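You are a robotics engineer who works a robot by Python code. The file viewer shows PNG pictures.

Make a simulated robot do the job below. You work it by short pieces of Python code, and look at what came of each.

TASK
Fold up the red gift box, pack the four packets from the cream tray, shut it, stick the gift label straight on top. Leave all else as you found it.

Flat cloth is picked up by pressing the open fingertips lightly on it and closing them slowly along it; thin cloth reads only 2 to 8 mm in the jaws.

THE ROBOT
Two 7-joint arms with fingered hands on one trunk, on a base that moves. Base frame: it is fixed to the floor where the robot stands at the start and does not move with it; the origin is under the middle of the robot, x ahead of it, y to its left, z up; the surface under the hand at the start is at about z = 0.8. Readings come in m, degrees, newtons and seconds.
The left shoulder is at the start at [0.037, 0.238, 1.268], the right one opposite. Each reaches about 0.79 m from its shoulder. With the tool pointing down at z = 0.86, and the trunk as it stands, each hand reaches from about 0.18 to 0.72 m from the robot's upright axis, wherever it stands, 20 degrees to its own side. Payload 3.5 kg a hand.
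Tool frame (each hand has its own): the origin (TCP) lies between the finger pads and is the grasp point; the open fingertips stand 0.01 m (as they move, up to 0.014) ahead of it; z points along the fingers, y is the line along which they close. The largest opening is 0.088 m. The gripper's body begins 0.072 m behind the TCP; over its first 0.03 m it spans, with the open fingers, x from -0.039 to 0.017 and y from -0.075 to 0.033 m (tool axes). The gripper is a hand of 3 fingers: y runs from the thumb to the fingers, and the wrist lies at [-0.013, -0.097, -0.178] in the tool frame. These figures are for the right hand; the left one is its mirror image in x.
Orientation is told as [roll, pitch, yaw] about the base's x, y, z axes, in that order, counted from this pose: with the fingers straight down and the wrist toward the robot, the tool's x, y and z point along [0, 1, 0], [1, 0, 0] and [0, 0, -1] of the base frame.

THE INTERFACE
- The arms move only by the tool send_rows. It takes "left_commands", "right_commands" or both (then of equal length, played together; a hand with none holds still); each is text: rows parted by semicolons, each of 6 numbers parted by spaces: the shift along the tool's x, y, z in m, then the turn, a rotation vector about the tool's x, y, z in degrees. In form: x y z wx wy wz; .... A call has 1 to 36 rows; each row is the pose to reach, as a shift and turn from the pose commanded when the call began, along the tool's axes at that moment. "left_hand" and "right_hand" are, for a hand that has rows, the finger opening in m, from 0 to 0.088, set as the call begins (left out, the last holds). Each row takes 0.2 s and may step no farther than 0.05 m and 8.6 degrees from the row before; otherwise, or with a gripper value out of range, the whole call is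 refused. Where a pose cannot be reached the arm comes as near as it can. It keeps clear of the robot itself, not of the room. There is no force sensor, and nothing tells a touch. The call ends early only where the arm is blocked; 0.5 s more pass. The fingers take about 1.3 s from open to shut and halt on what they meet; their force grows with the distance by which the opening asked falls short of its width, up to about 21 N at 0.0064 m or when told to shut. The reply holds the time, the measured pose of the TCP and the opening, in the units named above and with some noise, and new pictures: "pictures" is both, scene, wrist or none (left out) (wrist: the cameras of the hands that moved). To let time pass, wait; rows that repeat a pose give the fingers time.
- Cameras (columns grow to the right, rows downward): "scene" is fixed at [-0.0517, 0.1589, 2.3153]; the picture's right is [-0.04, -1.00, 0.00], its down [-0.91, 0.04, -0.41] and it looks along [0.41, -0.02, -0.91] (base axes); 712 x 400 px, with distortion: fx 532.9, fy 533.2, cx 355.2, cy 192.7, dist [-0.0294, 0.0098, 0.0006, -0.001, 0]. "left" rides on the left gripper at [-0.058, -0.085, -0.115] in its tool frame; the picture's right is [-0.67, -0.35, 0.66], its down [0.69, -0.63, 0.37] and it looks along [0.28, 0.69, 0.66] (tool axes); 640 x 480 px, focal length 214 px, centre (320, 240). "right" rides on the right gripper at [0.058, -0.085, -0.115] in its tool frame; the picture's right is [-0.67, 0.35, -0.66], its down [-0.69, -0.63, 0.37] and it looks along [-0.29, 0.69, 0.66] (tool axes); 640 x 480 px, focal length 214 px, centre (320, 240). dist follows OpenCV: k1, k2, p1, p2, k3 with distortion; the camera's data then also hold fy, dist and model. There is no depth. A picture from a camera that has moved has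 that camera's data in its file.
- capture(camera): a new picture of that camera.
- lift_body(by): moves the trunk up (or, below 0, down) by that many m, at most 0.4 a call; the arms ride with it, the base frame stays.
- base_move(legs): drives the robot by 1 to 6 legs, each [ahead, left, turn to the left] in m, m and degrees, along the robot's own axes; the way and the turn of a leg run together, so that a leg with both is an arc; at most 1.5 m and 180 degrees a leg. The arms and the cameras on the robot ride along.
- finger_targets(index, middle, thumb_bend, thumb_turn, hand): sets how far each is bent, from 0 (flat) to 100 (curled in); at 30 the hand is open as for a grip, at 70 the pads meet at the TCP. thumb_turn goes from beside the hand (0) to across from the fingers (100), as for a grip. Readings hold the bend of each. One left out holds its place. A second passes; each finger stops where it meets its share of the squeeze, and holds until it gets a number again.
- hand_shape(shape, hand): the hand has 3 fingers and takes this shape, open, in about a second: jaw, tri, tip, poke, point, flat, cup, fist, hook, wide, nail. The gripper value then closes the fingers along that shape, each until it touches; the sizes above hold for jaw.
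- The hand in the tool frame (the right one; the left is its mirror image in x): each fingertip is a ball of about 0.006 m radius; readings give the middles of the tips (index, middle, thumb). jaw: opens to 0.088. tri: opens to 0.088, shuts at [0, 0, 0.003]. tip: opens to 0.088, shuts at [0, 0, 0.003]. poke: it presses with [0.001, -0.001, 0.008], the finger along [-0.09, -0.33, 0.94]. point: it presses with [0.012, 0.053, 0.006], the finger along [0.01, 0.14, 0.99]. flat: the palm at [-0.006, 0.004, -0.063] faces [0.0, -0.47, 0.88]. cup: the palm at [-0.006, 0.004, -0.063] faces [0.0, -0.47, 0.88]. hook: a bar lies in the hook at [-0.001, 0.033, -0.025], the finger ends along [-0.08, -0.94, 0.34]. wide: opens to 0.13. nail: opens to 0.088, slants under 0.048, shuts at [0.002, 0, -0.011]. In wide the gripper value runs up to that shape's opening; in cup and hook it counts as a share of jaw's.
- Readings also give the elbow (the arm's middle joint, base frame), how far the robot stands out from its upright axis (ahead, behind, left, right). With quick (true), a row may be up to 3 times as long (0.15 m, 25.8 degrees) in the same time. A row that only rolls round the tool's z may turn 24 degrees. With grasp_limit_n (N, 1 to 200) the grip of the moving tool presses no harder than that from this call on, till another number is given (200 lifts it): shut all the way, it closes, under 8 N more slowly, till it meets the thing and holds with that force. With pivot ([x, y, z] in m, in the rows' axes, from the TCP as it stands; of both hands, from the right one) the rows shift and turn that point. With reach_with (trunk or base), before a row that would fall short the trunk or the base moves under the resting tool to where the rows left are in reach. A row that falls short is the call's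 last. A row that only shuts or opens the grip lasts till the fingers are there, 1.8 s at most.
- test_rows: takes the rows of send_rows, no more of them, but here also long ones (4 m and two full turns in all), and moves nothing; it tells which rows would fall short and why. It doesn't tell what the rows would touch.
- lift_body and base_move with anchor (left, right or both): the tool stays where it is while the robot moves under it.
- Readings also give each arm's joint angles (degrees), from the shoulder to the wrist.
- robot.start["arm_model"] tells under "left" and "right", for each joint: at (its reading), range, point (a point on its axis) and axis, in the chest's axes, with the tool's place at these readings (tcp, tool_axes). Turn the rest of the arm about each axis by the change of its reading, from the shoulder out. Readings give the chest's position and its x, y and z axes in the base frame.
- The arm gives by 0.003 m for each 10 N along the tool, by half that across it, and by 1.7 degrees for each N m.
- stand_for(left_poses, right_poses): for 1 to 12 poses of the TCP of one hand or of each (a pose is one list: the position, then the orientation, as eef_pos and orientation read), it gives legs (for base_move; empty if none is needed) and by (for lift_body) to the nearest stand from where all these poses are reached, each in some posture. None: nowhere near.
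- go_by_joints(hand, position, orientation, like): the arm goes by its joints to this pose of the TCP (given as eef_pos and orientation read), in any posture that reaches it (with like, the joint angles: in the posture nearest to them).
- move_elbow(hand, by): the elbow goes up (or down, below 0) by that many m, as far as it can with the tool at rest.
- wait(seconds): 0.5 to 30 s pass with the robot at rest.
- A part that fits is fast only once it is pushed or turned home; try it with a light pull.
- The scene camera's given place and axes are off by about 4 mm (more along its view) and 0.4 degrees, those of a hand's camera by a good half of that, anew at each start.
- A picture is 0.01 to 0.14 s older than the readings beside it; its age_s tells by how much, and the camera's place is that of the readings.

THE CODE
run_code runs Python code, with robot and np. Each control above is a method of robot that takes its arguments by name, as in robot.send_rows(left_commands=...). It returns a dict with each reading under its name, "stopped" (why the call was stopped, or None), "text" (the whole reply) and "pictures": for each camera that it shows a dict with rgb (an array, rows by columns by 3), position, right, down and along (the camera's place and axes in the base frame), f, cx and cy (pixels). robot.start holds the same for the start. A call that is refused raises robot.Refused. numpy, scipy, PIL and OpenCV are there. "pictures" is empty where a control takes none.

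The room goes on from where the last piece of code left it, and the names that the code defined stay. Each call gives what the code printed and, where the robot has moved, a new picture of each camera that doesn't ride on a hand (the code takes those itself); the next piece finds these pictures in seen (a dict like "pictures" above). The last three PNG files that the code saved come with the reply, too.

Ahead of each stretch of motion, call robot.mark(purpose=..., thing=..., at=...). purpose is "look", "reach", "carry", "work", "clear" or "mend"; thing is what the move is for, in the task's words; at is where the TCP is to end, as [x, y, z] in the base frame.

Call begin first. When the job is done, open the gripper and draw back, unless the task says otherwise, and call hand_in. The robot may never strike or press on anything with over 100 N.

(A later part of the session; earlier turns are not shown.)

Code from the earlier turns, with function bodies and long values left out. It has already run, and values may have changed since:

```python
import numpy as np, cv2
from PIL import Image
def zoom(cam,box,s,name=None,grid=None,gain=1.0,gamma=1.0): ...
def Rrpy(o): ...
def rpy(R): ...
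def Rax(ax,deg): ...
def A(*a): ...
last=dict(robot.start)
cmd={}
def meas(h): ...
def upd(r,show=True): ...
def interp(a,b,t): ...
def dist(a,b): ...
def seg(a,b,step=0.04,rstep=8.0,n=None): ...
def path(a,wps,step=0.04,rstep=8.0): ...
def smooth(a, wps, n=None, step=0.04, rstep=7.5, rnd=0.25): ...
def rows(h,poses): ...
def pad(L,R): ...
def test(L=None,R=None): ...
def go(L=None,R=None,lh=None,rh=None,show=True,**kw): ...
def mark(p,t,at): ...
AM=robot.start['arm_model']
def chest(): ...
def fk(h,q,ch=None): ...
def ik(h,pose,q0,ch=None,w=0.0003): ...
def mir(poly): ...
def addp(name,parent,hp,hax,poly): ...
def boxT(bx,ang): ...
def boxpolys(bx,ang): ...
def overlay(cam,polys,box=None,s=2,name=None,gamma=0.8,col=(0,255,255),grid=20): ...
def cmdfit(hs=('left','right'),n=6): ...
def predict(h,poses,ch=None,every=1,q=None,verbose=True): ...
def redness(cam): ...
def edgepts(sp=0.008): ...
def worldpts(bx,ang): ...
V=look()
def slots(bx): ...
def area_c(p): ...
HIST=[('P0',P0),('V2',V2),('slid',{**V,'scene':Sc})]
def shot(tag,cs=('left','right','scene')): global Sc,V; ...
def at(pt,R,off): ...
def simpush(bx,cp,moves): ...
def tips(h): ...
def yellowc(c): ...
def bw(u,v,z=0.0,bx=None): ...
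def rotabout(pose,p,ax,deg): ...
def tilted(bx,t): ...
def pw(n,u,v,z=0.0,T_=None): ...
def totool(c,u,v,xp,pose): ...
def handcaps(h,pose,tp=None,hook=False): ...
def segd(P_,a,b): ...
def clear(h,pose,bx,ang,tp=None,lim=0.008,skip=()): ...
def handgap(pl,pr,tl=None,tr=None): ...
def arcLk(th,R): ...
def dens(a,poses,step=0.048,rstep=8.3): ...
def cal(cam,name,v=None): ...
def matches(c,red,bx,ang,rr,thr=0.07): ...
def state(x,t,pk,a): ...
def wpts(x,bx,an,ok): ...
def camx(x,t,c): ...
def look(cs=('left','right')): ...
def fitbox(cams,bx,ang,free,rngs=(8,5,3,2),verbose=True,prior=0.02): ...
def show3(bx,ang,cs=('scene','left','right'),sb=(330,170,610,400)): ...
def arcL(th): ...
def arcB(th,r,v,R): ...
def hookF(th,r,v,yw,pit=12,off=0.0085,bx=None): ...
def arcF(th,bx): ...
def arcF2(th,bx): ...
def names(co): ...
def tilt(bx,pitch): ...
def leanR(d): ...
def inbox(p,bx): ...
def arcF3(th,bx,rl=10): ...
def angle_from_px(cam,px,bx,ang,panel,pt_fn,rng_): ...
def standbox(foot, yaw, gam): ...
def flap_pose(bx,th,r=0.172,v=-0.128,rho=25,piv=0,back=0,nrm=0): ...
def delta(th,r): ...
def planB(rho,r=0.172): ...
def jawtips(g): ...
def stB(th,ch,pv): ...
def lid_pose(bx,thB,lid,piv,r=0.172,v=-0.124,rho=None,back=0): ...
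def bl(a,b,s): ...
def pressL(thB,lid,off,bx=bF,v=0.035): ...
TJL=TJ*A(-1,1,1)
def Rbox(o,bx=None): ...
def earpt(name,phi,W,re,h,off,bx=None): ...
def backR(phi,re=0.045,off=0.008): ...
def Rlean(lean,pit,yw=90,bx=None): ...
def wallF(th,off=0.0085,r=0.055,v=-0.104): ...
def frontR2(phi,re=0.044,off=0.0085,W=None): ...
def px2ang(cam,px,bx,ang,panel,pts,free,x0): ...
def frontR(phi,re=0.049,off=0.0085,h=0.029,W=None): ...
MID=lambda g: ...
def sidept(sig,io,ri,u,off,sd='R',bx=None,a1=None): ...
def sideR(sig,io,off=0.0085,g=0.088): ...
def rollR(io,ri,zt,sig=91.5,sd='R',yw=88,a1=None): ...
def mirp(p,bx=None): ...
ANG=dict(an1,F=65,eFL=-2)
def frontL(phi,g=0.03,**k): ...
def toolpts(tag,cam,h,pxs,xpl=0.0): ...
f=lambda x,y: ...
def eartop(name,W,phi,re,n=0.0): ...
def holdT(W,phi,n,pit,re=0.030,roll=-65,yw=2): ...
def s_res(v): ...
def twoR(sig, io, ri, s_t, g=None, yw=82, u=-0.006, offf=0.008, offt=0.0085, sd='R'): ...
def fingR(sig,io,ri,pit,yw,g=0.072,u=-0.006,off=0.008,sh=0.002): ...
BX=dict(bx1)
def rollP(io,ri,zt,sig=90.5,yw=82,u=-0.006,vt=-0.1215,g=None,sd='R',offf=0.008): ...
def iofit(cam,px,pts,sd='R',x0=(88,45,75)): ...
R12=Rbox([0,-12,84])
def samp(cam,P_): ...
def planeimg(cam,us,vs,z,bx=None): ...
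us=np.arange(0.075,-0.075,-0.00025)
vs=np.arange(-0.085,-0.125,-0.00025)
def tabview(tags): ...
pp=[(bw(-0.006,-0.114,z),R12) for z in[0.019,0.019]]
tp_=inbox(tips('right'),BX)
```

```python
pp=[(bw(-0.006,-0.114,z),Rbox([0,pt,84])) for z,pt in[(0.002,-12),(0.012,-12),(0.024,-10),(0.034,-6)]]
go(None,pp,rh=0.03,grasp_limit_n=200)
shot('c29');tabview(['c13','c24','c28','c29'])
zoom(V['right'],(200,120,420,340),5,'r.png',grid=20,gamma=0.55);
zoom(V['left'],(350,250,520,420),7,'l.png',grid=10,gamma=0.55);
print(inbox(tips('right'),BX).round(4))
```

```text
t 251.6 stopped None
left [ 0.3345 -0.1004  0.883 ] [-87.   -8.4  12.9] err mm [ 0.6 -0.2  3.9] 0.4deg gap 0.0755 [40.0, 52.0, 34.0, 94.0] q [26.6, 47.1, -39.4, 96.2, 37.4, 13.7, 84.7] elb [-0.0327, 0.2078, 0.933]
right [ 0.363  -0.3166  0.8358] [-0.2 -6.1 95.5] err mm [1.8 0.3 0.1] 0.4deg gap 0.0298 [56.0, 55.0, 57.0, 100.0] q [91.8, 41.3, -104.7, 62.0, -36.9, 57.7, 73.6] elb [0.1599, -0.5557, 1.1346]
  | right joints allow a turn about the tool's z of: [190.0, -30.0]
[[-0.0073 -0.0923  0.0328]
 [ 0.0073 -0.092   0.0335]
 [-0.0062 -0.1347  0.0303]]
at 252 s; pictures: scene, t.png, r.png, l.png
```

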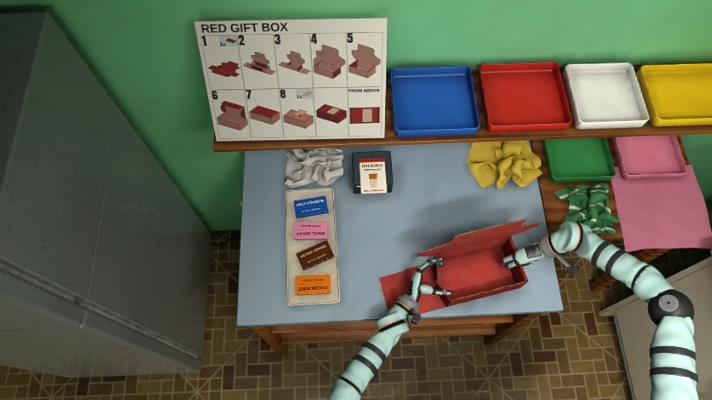

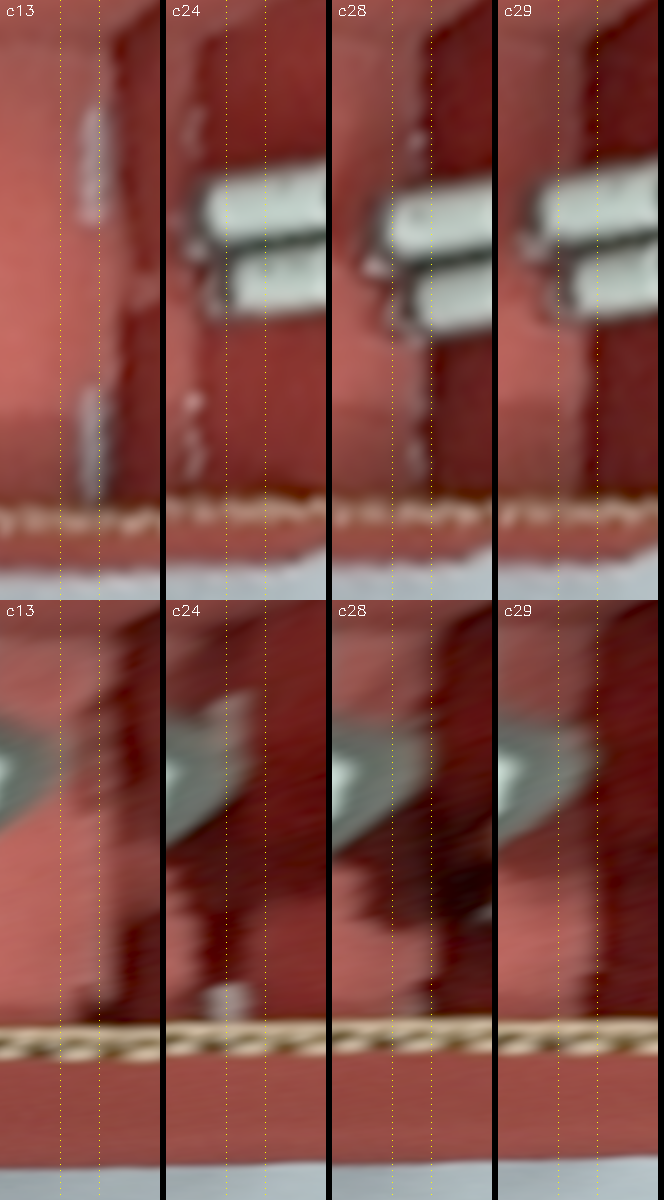

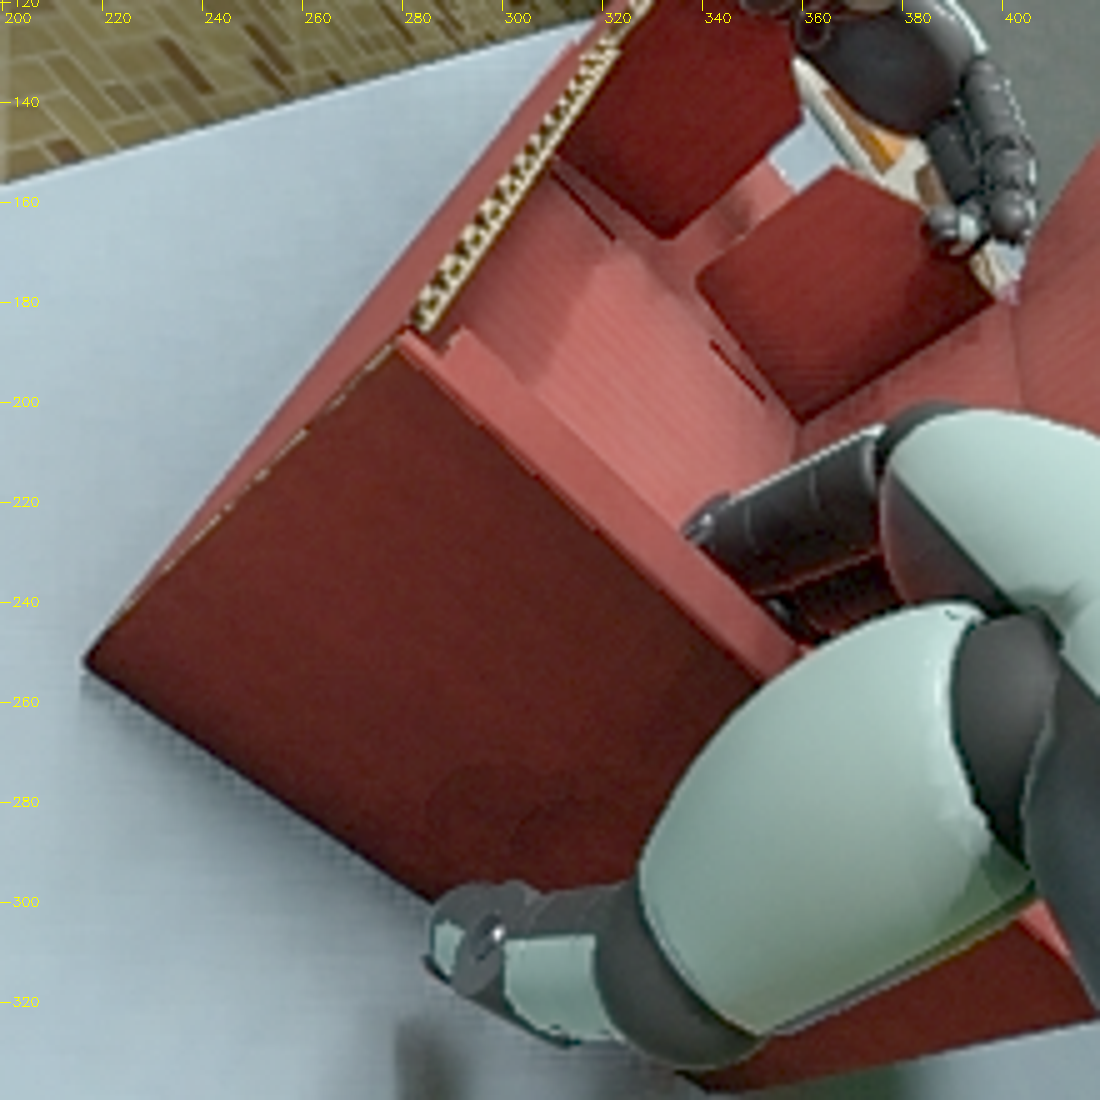

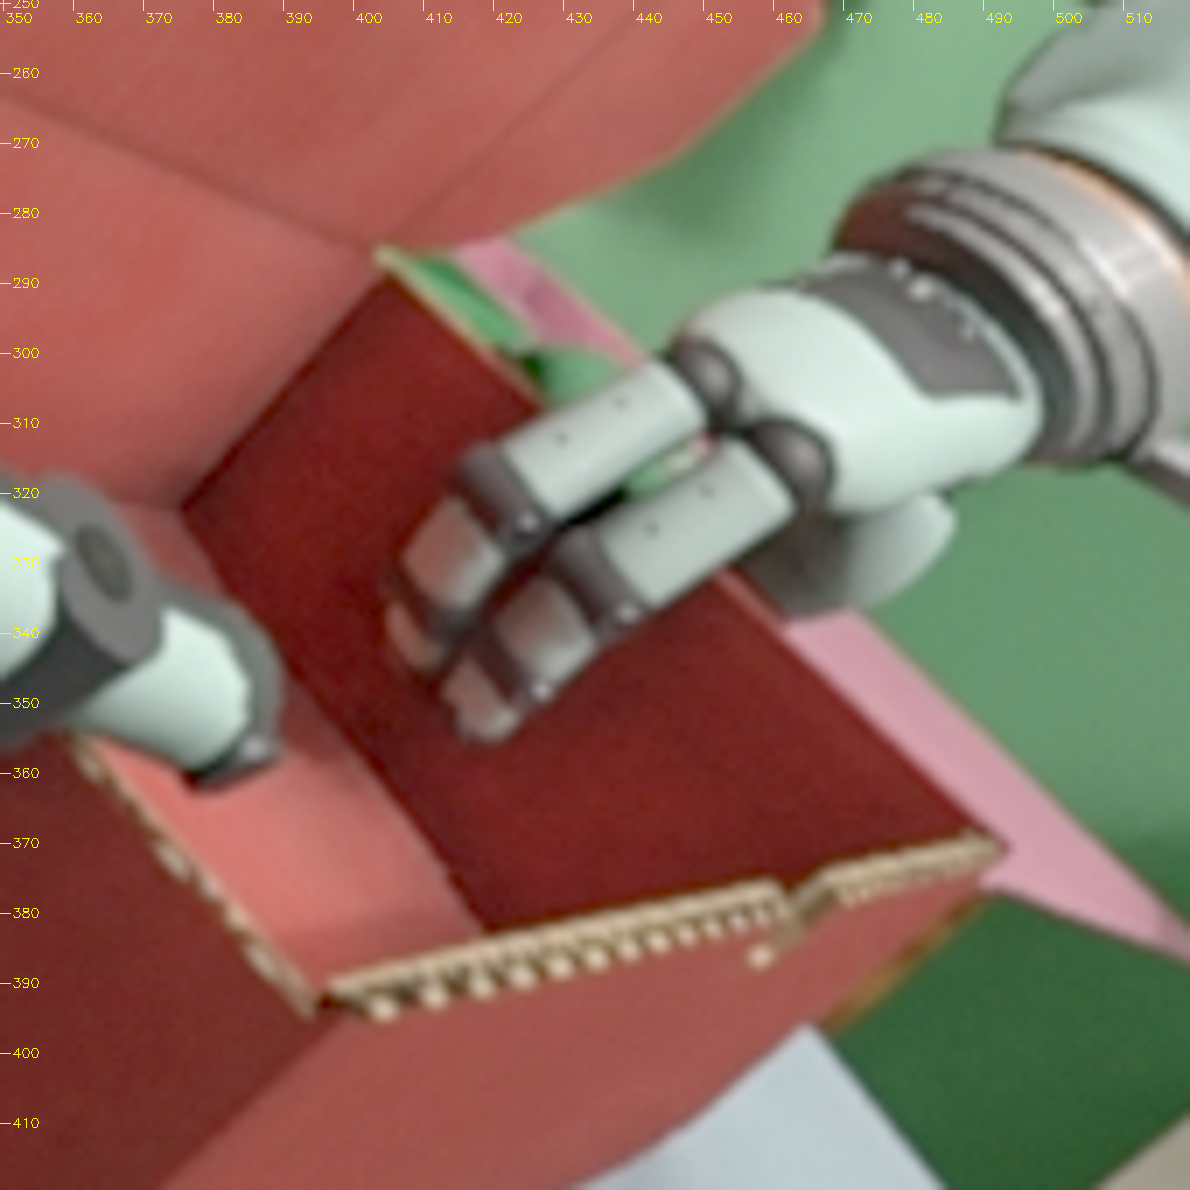

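```python
ANG.update(SR=90,spR=90,IR=90,eBR=90,eFR=90,B=88,F=88,lid=3)
bx1,an1=fitbox([V['scene'],V['left'],V['right']],BX,ANG,['x','y','yaw','B','F','lid'],rngs=(4,3,2))
g5=jawtips(0.05)*A(-1,1,1)
c0=cmd['left']
R60=Rbox([-60,0,0])
w1=(c0[0]+A(0,0.004,0.016),Rbox([-84,-7,2]))
w2=(bw(0.004,0.146,0.088),Rbox([-72,-3,1]))
w3=(bw(0.0,0.152,0.055),Rbox([-62,0,0]))
w4=(bw(0.0,0.125,0.050),R60)
w5=(bw(0.0,0.096,0.050),R60)
PLa=smooth(c0,[w1,w2,w3,w4,w5],step=0.02,rstep=6)
for p in PLa: print(inbox(p[0],BX).round(3),np.round(rpy(p[1])),clear('left',p,BX,dict(ANG,eBL=74,eFL=68),g5,lim=0.008))
print(test(PLa));o=predict('left',PLa)
p=(bw(0,0.070,0.050),R60);print(clear('left',p,BX,dict(ANG,eBL=168,eFL=168),TJL,lim=0.012),handgap(p,cmd['right'],TJL))
# later: overhang pose of the box and left side wall path
def moved(bx,dyaw,dx,dy=0.0,piv=(-0.004,-0.112)):
    P_=bw(*piv,0,bx);c=P_+Rax('z',dyaw)@(A(bx['x'],bx['y'],bx['z'])-P_)+A(dx,dy,0);return dict(bx,x=c[0],y=c[1],yaw=bx['yaw']+dyaw)
BN=moved(BX,6,-0.014);print(BN,[bw(*q,0,BN).round(3) for q in[(-0.0665,0.1135),(-0.061,0.274),(-0.032,0.256),(0.061,0.274),(-0.0665,-0.1135)]])
def sideL(sig,io,bx,g=0.088,off=0.0085,u=None,pit=None,yw=None,ri=None):
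    if u is None: u=np.interp(sig,[0,12,30,60],[-0.034,-0.026,-0.012,-0.006])
    if ri is None: ri=np.interp(sig+io,[0,50,110,170],[0.058,0.056,0.055,0.051])
    if pit is None: pit=np.interp(sig+io,[0,50,130,170],[-46,-50,-50,-45])
    if yw is None: yw=np.interp(sig,[0,12,90],[46,53,82])
    off=off+np.interp(sig,[0,12,45],[0.02,0.017,0])
    return at(sidept(sig,io,ri,u,off,'L',bx),Rbox([0,pit,-yw],bx),MID(g)*A(-1,1,1))
sq=[(0,0),(12,0),(30,4),(45,10),(60,18),(75,30),(86,45),(89,62),(89,81)]
PS=[sideL(*a,BN) for a in sq]
for a,p in zip(sq,PS): print(a,p[0].round(3),np.round(rpy(p[1])),clear('left',p,BN,dict(ANG,SL=a[0],spL=a[1]/2,IL=a[1]/2),TJL,lim=0.012))
w=seg(PLa[-1],(bw(-0.02,0.2,0.08),Rbox([-40,-20,-20])),0.04,7);w+=seg(w[-1],PS[0],0.04,7)
o2=predict('left',w,q=o[-1][0]);o3=predict('left',dens(PS[0],PS[1:]),q=o2[-1][0])
print([x[0].round() for x in o3[::3]]);print(AM['left'] if 'left' in AM else None)
```

```text
fit {'x': 0.3468, 'y': -0.2047, 'z': 0.8017, 'yaw': 11.7} {'B': 89.2, 'lid': 6.1, 'F': 86.4, 'eBR': 90.0, 'eFR': 90.0, 'eBL': 80.0, 'eFL': 81.0, 'SR': 90.0, 'spR': 90.0, 'IR': 90.0} n [190, 133, 170] med 0.45
[0.01  0.107 0.087] [-85.  -7.  13.] middle2/eBL:0 middle3/eBL:1 thumb3/eFL:7
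[0.008 0.121 0.091] [-80.  -6.  13.] middle3/eBL:2
[0.005 0.136 0.088] [-75.  -4.  12.] thumb3/eFL:6 middle3/eBL:8
[0.003 0.146 0.08 ] [-70.  -2.  12.] thumb3/eFL:7
[0.001 0.149 0.064] [-65.  -1.  11.] 
[-0.     0.139  0.053] [-61.   0.  11.] thumb3/eFL:1 index3/eBL:4
[0.    0.121 0.05 ] [-60.   0.  11.] index3/eBL:-7 thumb3/eFL:-7 middle3/eBL:-6 index2/eBL:0 middle2/eBL:8
[-0.     0.104  0.05 ] [-60.   0.  11.] index2/eBL:-7 middle2/eBL:-7 middle3/eBL:-6 thumb3/eFL:-6 thumb2/eFL:-1 index1/eBL:0 index3/eBL:2 thumb1/eFL:5
[0.    0.096 0.05 ] [-60.   0.  11.] thumb2/eFL:-9 middle2/eBL:-8 index1/eBL:-7 index2/eBL:-7 thumb3/eFL:-7 thumb1/eFL:-3 middle3/eBL:1 middle1/eBL:2
every row is in reach
left fingertips at the last pose, as now bent (base frame): [[0.365, -0.108, 0.854], [0.351, -0.104, 0.843], [0.275, -0.122, 0.856]]
left max err 0.0mm 0.0deg elbow z min 0.935 end [-0.016  0.217  0.95 ] wrist z 0.88 0.93 q [ 31.  50. -39. 106.  42. -28.  97.]
index2/eBL:1 thumb3/eFL:1 index3/eBL:2 middle3/eBL:3 middle2/eBL:4 index1/eBL:7 index2/B:8 index3/B:9 middle2/B:9 index1/B:10 index1/lid:10 middle3/B:10 thumb3/F:10 index1/dL:11 index2/lid:11 middle1/eBL:11 (np.float64(0.1391438470269759), 'index3', 'middle1')
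{'x': np.float64(0.31956998549448024), 'y': np.float64(-0.20636527046484965), 'z': 0.8017, 'yaw': np.float64(17.167377758204122)} [array([ 0.223, -0.118,  0.802]), array([0.18 , 0.037, 0.802]), array([0.213, 0.029, 0.802]), array([0.297, 0.073, 0.802]), array([ 0.29 , -0.334,  0.802])]
(0, 0) [0.179 0.044 0.739] [ -0. -46. -29.] index1/IL:-8 index2/IL:-7 middle1/IL:1 middle2/IL:1 index3/IL:7 middle3/IL:10
(12, 0) [0.189 0.051 0.771] [  0. -47. -36.] index1/IL:-5 index2/IL:-4 index3/IL:6 middle2/IL:6 middle3/TABLE:6 middle1/IL:8 middle3/IL:10
(30, 4) [0.21  0.044 0.826] [  0. -49. -43.] index2/IL:-1 index3/IL:1 index1/IL:4 middle2/IL:6 middle3/IL:8
(45, 10) [0.224 0.017 0.866] [  0. -50. -48.] index2/IL:-1 index3/IL:0 middle3/IL:4 middle2/IL:6 index1/IL:10
(60, 18) [ 0.241 -0.015  0.891] [  0. -50. -54.] index3/IL:0 middle3/IL:3 index2/IL:6 middle2/IL:12
(75, 30) [ 0.257 -0.058  0.902] [  0. -50. -59.] index3/IL:0 middle3/IL:2
(86, 45) [ 0.271 -0.095  0.895] [  0. -50. -63.] index3/IL:1 middle3/IL:1
(89, 62) [ 0.276 -0.11   0.883] [ -0. -47. -64.] index3/IL:1 middle3/IL:1 thumb3/eFL:11
(89, 81) [ 0.278 -0.117  0.868] [  0. -45. -64.] index3/IL:1 middle3/IL:1 thumb3/eFL:6 thumb3/SL:11
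left max err 0.0mm 0.0deg elbow z min 0.920 end [-0.235  0.214  0.92 ] wrist z 0.792 0.969 q [-15.  44. -16. 104.  -8.  21.  29.]
left max err 0.0mm 0.0deg elbow z min 0.950 end [0.002 0.248 1.01 ] wrist z 0.822 0.942 q [ 40.  62. -54. 104. -14.  21.  62.]
[array([-12.,  53., -17., 105.,  -8.,  25.,  34.]), array([ -3.,  65., -19., 111.,  -5.,  26.,  43.]), array([ 24.,  69., -38., 111.,  -9.,  24.,  56.]), array([ 40.,  62., -54., 104., -14.,  21.,  62.])]
{'at': [50.16, 34.67, -37.71, 114.75, 75.04, -125.93, 102.51], 'range': [[-66.0, 170.0], [-23.0, 147.0], [-147.0, 147.0], [2.0, 144.0], [-164.0, 164.0], [-164.0, 164.0], [-172.0, 172.0]], 'point': [[0.0373, 0.1727, 0.0012], [0.0525, 0.238, 0.008], [0.1188, 0.2802, -0.0365], [0.2921, 0.3586, -0.132], [0.3448, 0.2861, -0.0978], [0.3994, 0.1241, -0.0053], [0.4343, 0.1241, -0.0478]], 'axis': [[0.0006, -0.9553, -0.2957], [0.6391, -0.2271, 0.7348], [-0.7334, -0.4677, 0.4934], [-0.2077, -0.5369, -0.8177], [-0.2808, 0.8335, -0.4759], [-0.9708, 0.1875, -0.1498], [-0.6346, -0.0002, 0.7729]], 'slides': [False, False, False, False, False, False, False], 'tcp': [0.5036, 0.1114, -0.1789], 'tool_axes': [[0.0, 1.0, 0.0003], [0.9991, 0.0, 0.0416], [0.0416, 0.0003, -0.9991]]}
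at 252 s; pictures: scene
```

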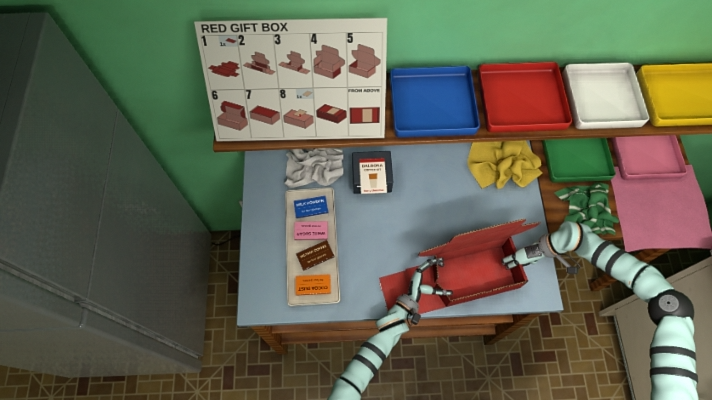

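```python
w1=(c0[0]+A(0,0.005,0.018),Rbox([-84,-7,2]))
w2=(bw(0.004,0.153,0.092),Rbox([-72,-3,1]))
w3=(bw(0.001,0.158,0.054),Rbox([-62,0,0]))
w4=(bw(0.001,0.127,0.050),R60)
w5=(bw(0.001,0.098,0.050),R60)
PLa=smooth(c0,[w1,w2,w3,w4,w5],step=0.022,rstep=6)
print([clear('left',p,BX,dict(ANG,eBL=74,eFL=68),g5,lim=0.008) for p in PLa[:6]])
HRp=(bw(-0.004,-0.1135,0.032),Rbox([0,-6,86]))
robot.mark(purpose='work',thing='red gift box: left ears',at=[float(v) for v in bw(0,0.07,0.05)])
go(PLa,[HRp],lh=0.05,rh=0.0)
shot('c30')
bx1,an1=fitbox([V['scene'],V['left'],V['right']],BX,dict(ANG,eBL=125,eFL=125),['x','y','yaw','B','F','lid'],rngs=(5,3,2))
show3(bx1,an1)
print(inbox(tips('left'),BX).round(4),inbox(tips('right'),BX).round(4))
```

```text
['middle2/eBL:1 middle3/eBL:1 thumb3/eFL:8', 'middle3/eBL:5', '', '', '', 'thumb3/eFL:6']
t 253.8 stopped None
left [ 0.3278 -0.1082  0.8502] [-60.3  -0.1  11.1] err mm [ 0.8 -0.6 -1.5] 0.3deg gap 0.049 [47.0, 48.0, 48.0, 100.0] q [30.2, 50.6, -38.4, 106.7, 41.0, -27.4, 97.5] elb [-0.0171, 0.2178, 0.951]
right [ 0.3637 -0.3167  0.8329] [ 0.  -6.  97.2] err mm [ 0.6 -0.7 -0.8] 0.0deg gap 0.0056 [70.0, 69.0, 66.0, 100.0] q [91.4, 40.0, -104.6, 59.5, -37.5, 60.7, 70.9] elb [0.159, -0.5491, 1.1301]
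  | left joints allow a turn about the tool's z of: [360.0, -130.0] / right joints allow a turn about the tool's z of: [200.0, -30.0]
fit {'x': 0.3503, 'y': -0.2108, 'z': 0.8017, 'yaw': 11.7} {'B': 89.5, 'lid': 6.2, 'F': 84.1, 'eBR': 90.0, 'eFR': 90.0, 'eBL': 125.0, 'eFL': 125.0, 'SR': 90.0, 'spR': 90.0, 'IR': 90.0} n [225, 142, 119] med 0.47
[[ 0.0326  0.0917  0.0519]
 [ 0.0326  0.0988  0.0389]
 [-0.0309  0.0962  0.0479]] [[-0.0059 -0.1078  0.0287]
 [ 0.0057 -0.1069  0.0289]
 [-0.0034 -0.1236  0.0273]]
at 254 s; pictures: scene, a.png, l.png, r.png
```

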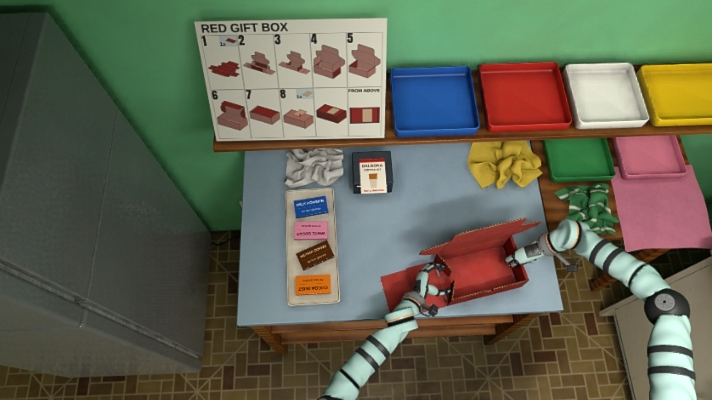

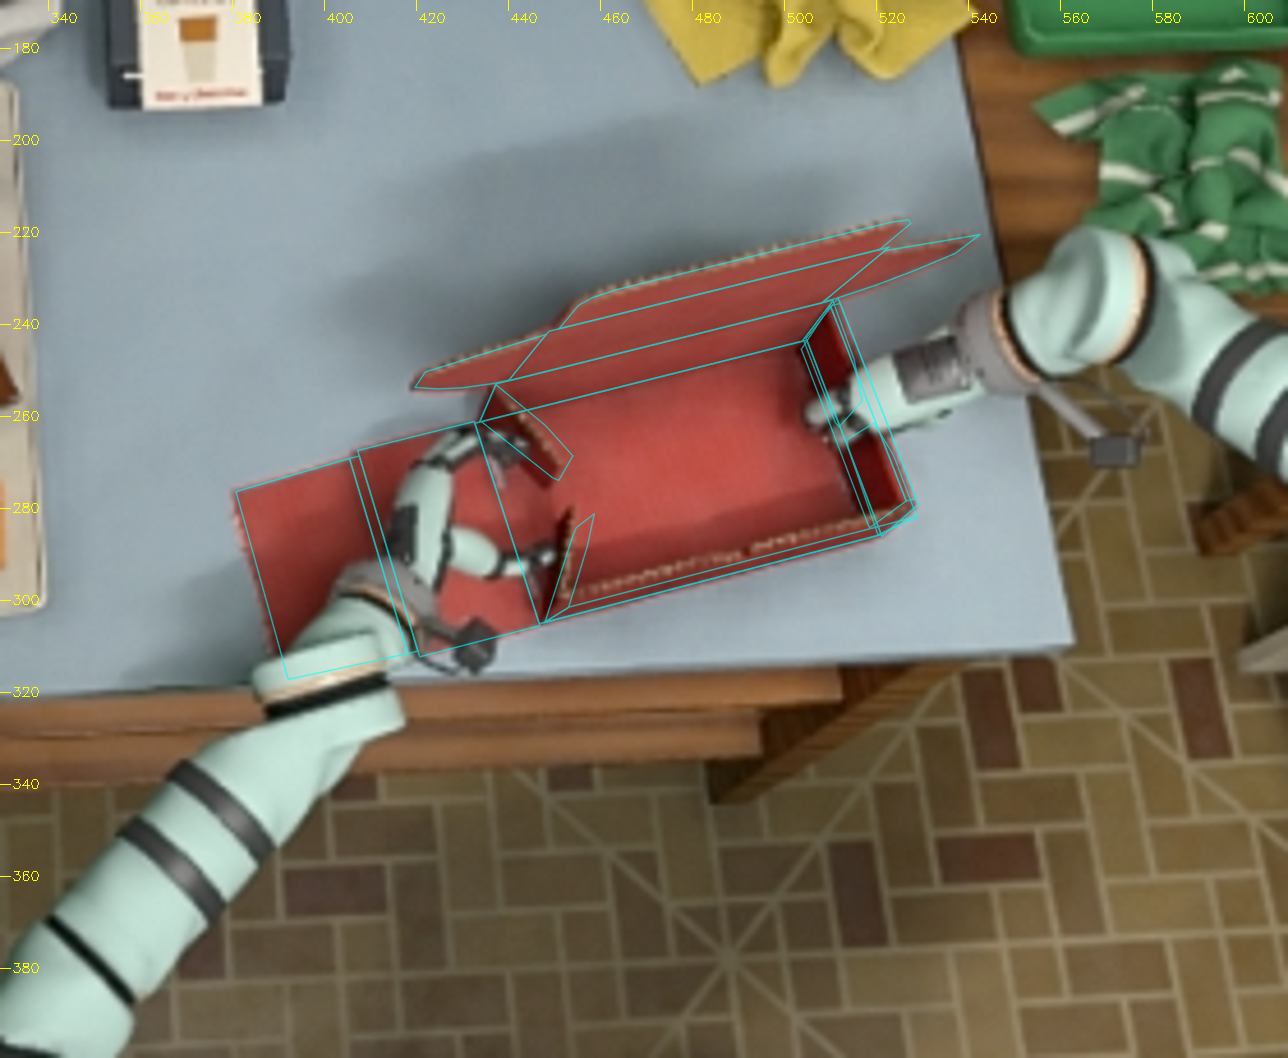

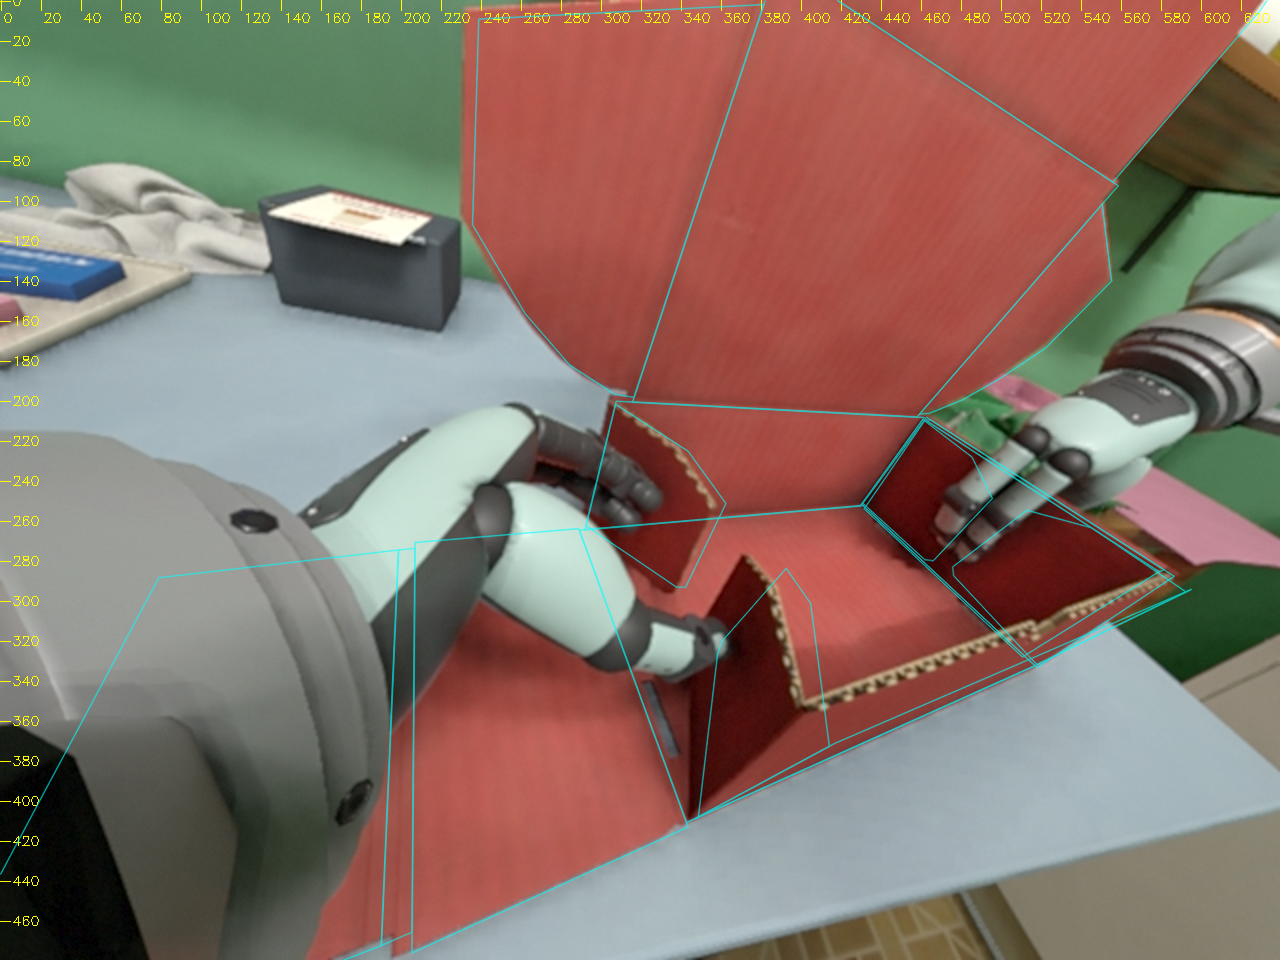

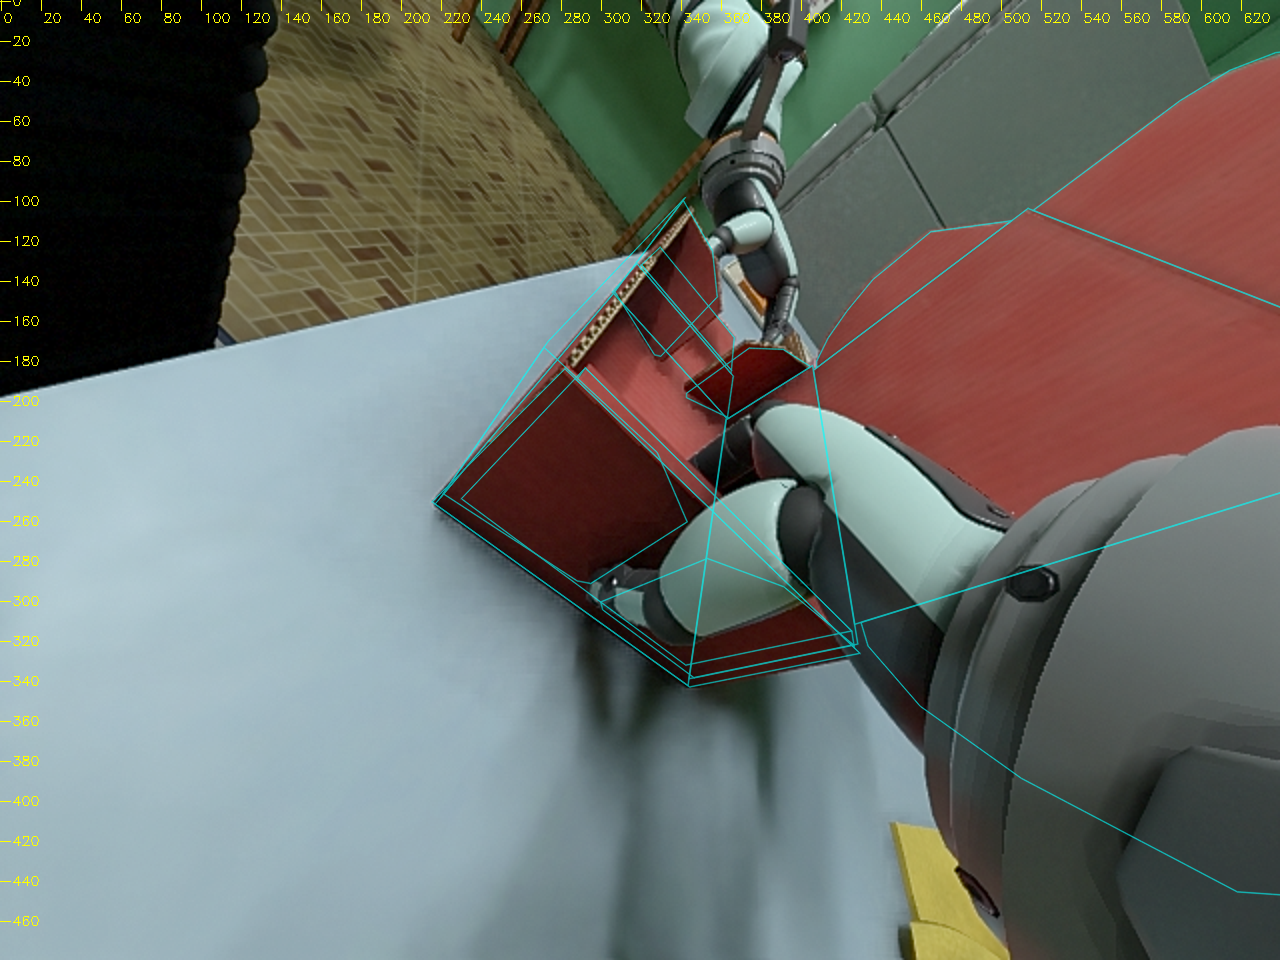

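```python
bx1,an1=fitbox([V['scene'],V['left'],V['right']],dict(BX,x=0.3485,y=-0.2075,yaw=11.5),dict(ANG,eBL=120,eFL=116,F=90,B=89.5,lid=5),['x','y','yaw','B','lid'],rngs=(3,2,1.5))
BX=dict(bx1);ANG.update(F=90,B=an1['B'],lid=an1['lid'])
R60=Rbox([-60,0,0])
PLb=[(bw(0.0,v,0.050),R60) for v in[0.094,0.084,0.074,0.068,0.068,0.082,0.105,0.130,0.152]]
PLb[-1]=(bw(-0.004,0.152,0.054),Rbox([-58,-2,-3]))
go(PLb,lh=0.088)
shot('c31')
bx1,an1=fitbox([V['scene'],V['left'],V['right']],BX,dict(ANG,eBL=86,eFL=86),['x','y','yaw','B','lid'],rngs=(4,3,2))
show3(bx1,an1)
```

```text
fit {'x': 0.3498, 'y': -0.2089, 'z': 0.8017, 'yaw': 11.5} {'B': 89.6, 'lid': 5.8, 'F': 90.0, 'eBR': 90.0, 'eFR': 90.0, 'eBL': 120.0, 'eFL': 116.0, 'SR': 90.0, 'spR': 90.0, 'IR': 90.0} n [197, 117, 134] med 0.38
t 256.1 stopped None
left [ 0.3166 -0.0616  0.8551] [-58.   -2.    8.6] err mm [ 1.1 -0.8 -0.6] 0.1deg gap 0.0835 [31.0, 30.0, 14.0, 97.0] q [30.6, 61.8, -41.9, 107.9, 47.6, -18.1, 90.2] elb [-0.0309, 0.2549, 0.9958]
right [ 0.3633 -0.3155  0.833 ] [ 0.  -6.  97.2] err mm [ 0.2  0.5 -0.7] 0.0deg gap 0.0054 [70.0, 69.0, 66.0, 100.0] q [91.4, 39.9, -104.5, 59.4, -37.5, 60.7, 70.9] elb [0.1581, -0.5472, 1.1298]
  | left joints allow a turn about the tool's z of: [360.0, -130.0]
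fit {'x': 0.3515, 'y': -0.2084, 'z': 0.8017, 'yaw': 10.3} {'B': 88.8, 'lid': 7.2, 'F': 90.0, 'eBR': 90.0, 'eFR': 90.0, 'eBL': 86.0, 'eFL': 86.0, 'SR': 90.0, 'spR': 90.0, 'IR': 90.0} n [211, 150, 102] med 0.45
at 256 s; pictures: scene, a.png, l.png, r.png
```

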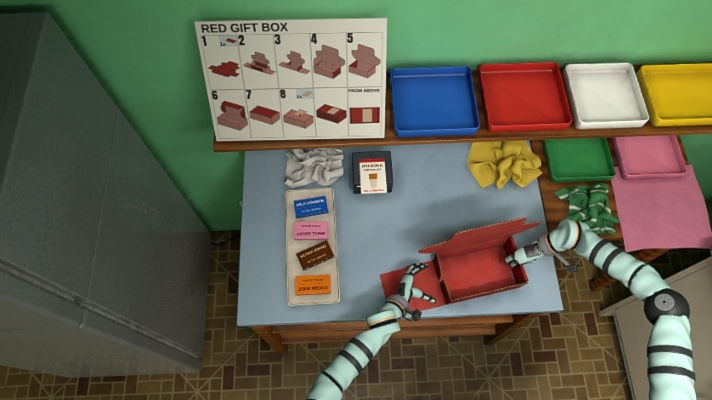

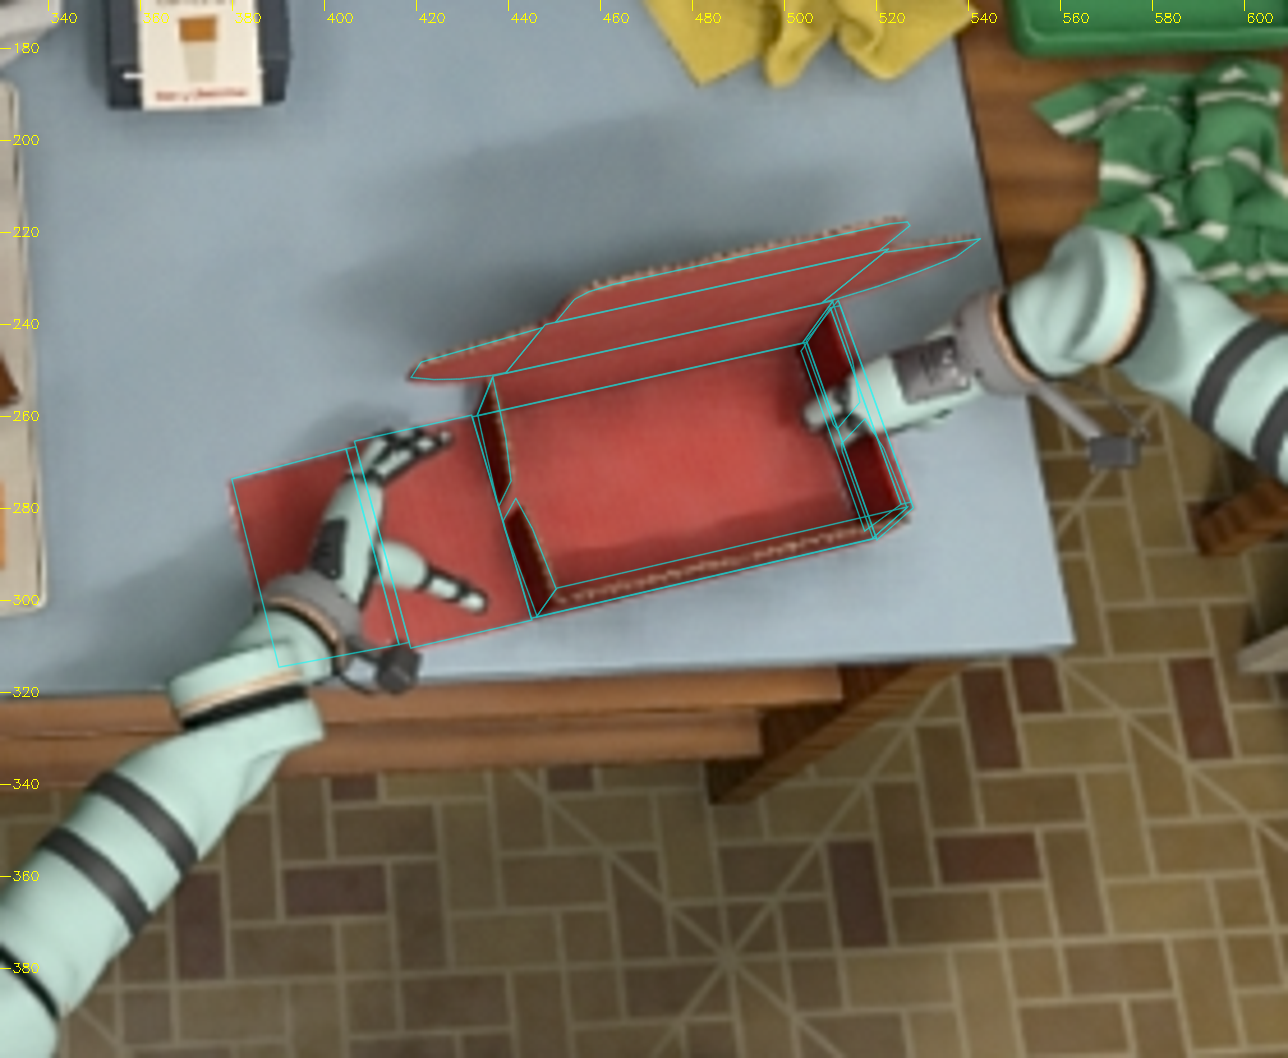

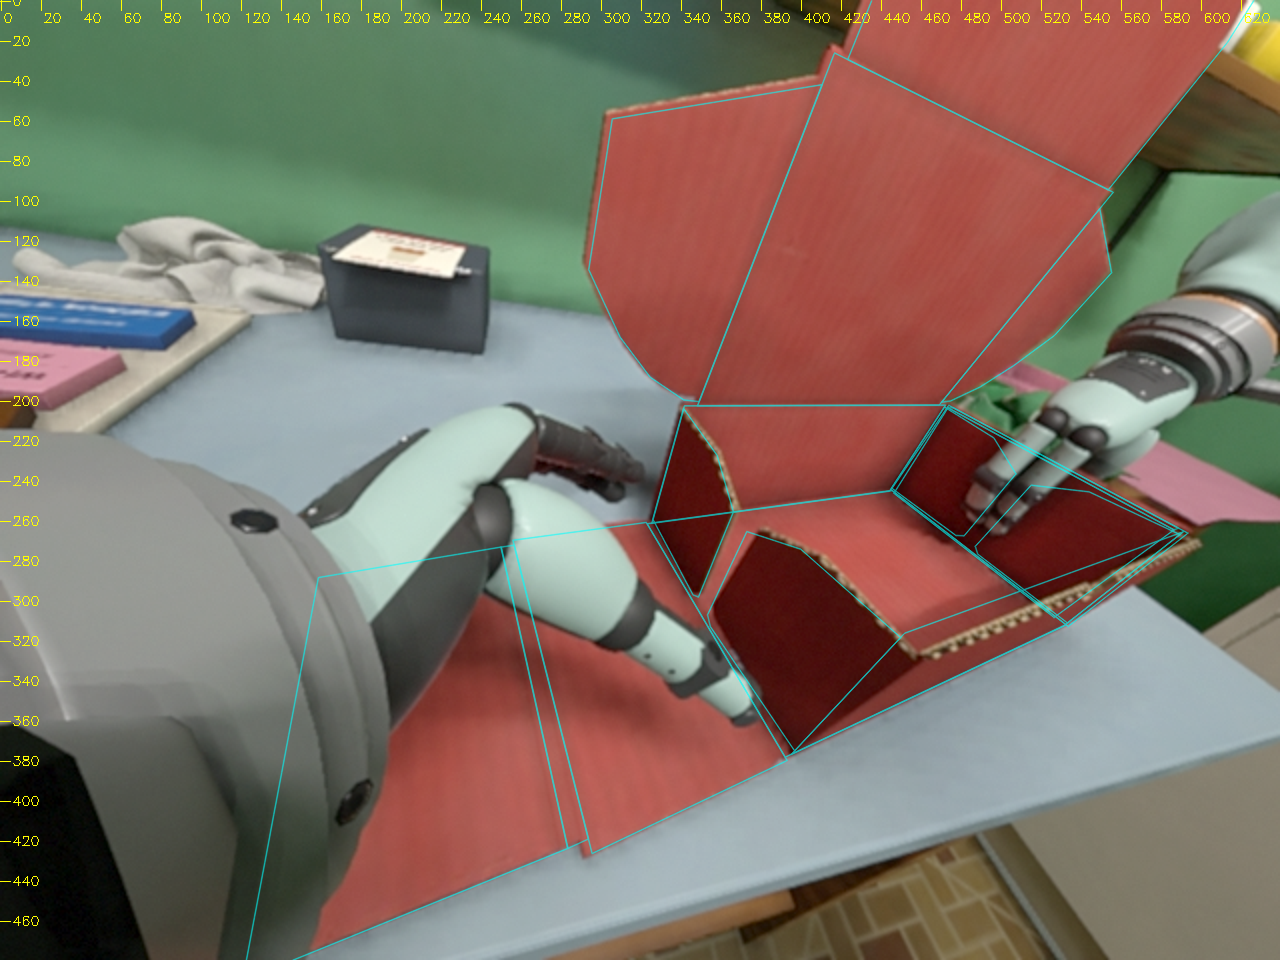

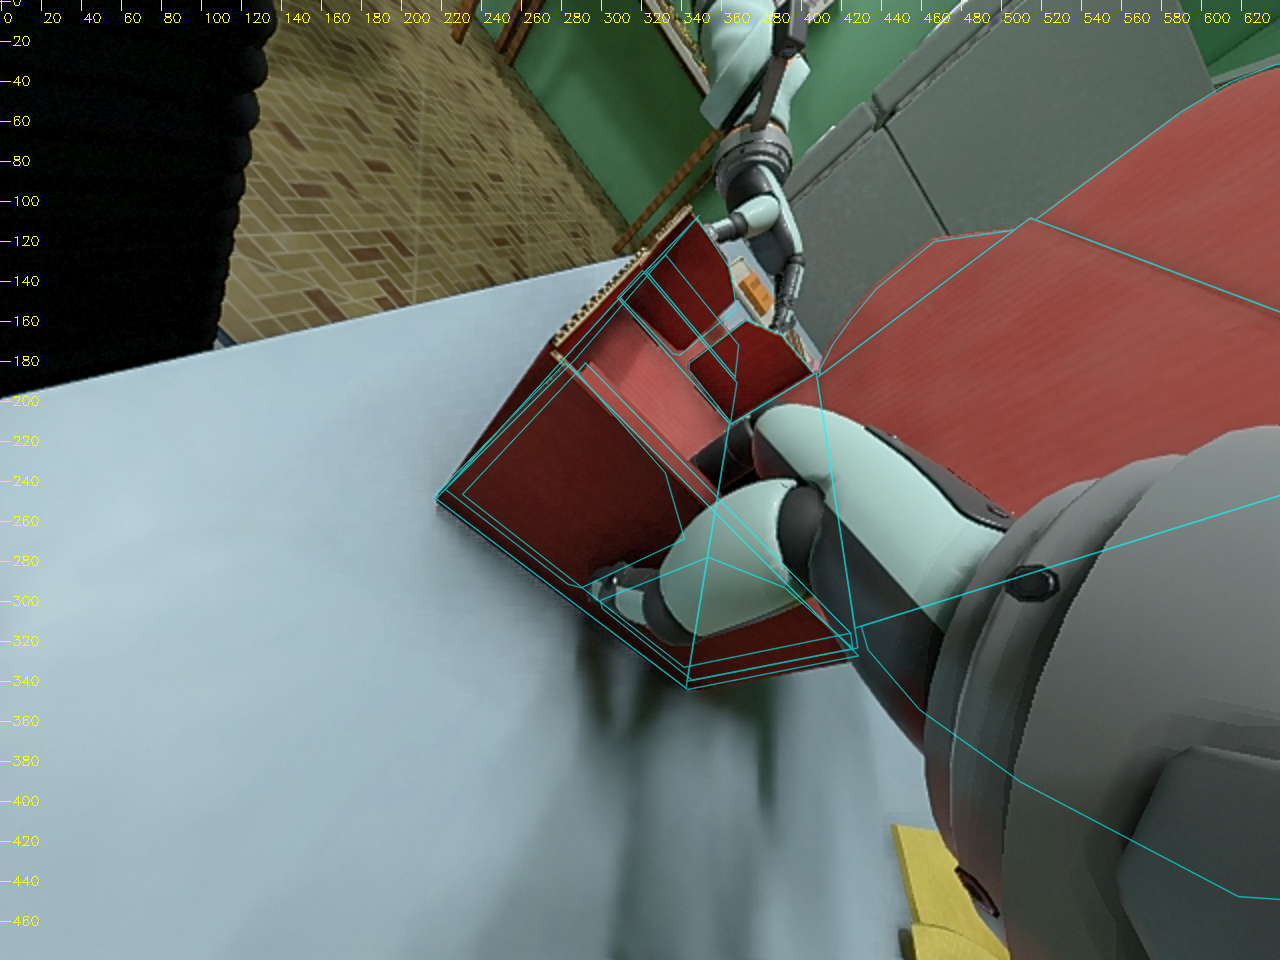

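```python
bx1,an1=fitbox([V['scene'],V['left'],V['right']],bx1,dict(ANG,eBL=86,eFL=88,F=83,lid=6),['x','y','yaw','B','F','lid'],rngs=(3,2,1.5))
BX=dict(bx1);ANG.update(F=an1['F'],B=an1['B'],lid=an1['lid'],eBL=86,eFL=88)
DY,DX=7.0,-0.020
pv=inbox(cmd['right'][0],BX)[:2]
BN=moved(BX,DY,DX,piv=pv);print(BN,[bw(*q,0,BN).round(3) for q in[(-0.0665,0.1135),(-0.061,0.274),(-0.034,0.256),(-0.0665,-0.1135)]])
PS=[sideL(*a,BN) for a in sq]
st=(PS[0][0]+A(0,0,-0.018),PS[0][1]);hd=st[1][:,2]*A(1,1,0);hd/=np.linalg.norm(hd)
c0=cmd['left']
w1=(A(0.235,0.035,0.872),Rrpy([-36,-20,-6]))
w2=(st[0]-hd*0.062+A(0,0,0.105),Rrpy([-10,-40,-24]))
w3=(st[0]-hd*0.058+A(0,0,0.012),st[1])
PLc=smooth(c0,[w1,w2,w3,st],step=0.042,rstep=7.8)
n=8;cr=cmd['right'];ts=[0.5-0.5*np.cos(np.pi*(i+1)/n) for i in range(n)]
PRc=[(cr[0]+A(DX*t,0,0.0008*np.sin(np.pi*t)),Rax('z',DY*t)@cr[1]) for t in ts]
for i,p in enumerate(PLc):
    t=ts[min(i,n-1)];print(p[0].round(3),np.round(rpy(p[1])),clear('left',p,moved(BX,DY*t,DX*t,piv=pv),ANG,TJL,lim=0.02))
print(test(PLc,PRc));o=predict('left',PLc);predict('right',PRc);
```

```text
fit {'x': 0.3516, 'y': -0.2083, 'z': 0.8017, 'yaw': 10.4} {'B': 89.1, 'lid': 6.8, 'F': 82.1, 'eBR': 90.0, 'eFR': 90.0, 'eBL': 86.0, 'eFL': 88.0, 'SR': 90.0, 'spR': 90.0, 'IR': 90.0} n [212, 163, 107] med 0.45
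{'x': np.float64(0.3185584614405702), 'y': np.float64(-0.21049759487722045), 'z': 0.8017, 'yaw': np.float64(17.39071551313168)} [array([ 0.221, -0.122,  0.802]), array([0.178, 0.033, 0.802]), array([0.21 , 0.024, 0.802]), array([ 0.289, -0.339,  0.802])]
[ 0.303 -0.046  0.858] [-55.  -5.   7.] 
[ 0.283 -0.022  0.862] [-50. -10.   4.] 
[0.262 0.001 0.865] [-44. -15.   0.] 
[0.239 0.021 0.865] [-39. -19.  -4.] 
[0.214 0.037 0.861] [-33. -24.  -8.] 
[0.188 0.049 0.852] [-27. -29. -12.] 
[0.16  0.058 0.84 ] [-20. -34. -16.] 
[0.136 0.065 0.819] [-13. -39. -21.] 
[0.124 0.068 0.783] [ -6. -43. -26.] 
[0.131 0.064 0.744] [ -1. -45. -28.] 
[0.161 0.048 0.724] [ -0. -46. -29.] index1/IL:12 index2/IL:13 middle1/IL:19
[0.177 0.039 0.721] [ -0. -46. -29.] index1/IL:9 index2/IL:11 middle1/IL:14 middle3/TABLE:15 middle2/IL:16
every row is in reach
left fingertips at the last pose, as now bent (base frame): [[0.206, 0.018, 0.755], [0.214, 0.03, 0.755], [0.147, 0.056, 0.684]]
right fingertips at the last pose, as now bent (base frame): [[0.34, -0.31, 0.832], [0.35, -0.306, 0.832], [0.346, -0.324, 0.831]]
left max err 0.0mm 0.0deg elbow z min 0.911 end [-0.235  0.201  0.911] wrist z 0.774 0.957 q [-14.  41. -16. 101. -11.  23.  28.]
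right max err 0.0mm 0.0deg elbow z min 1.129 end [ 0.161 -0.55   1.132] wrist z 1.0 1.001 q [  92.   40. -105.   61.  -39.   65.   66.]
at 256 s; pictures: scene
```

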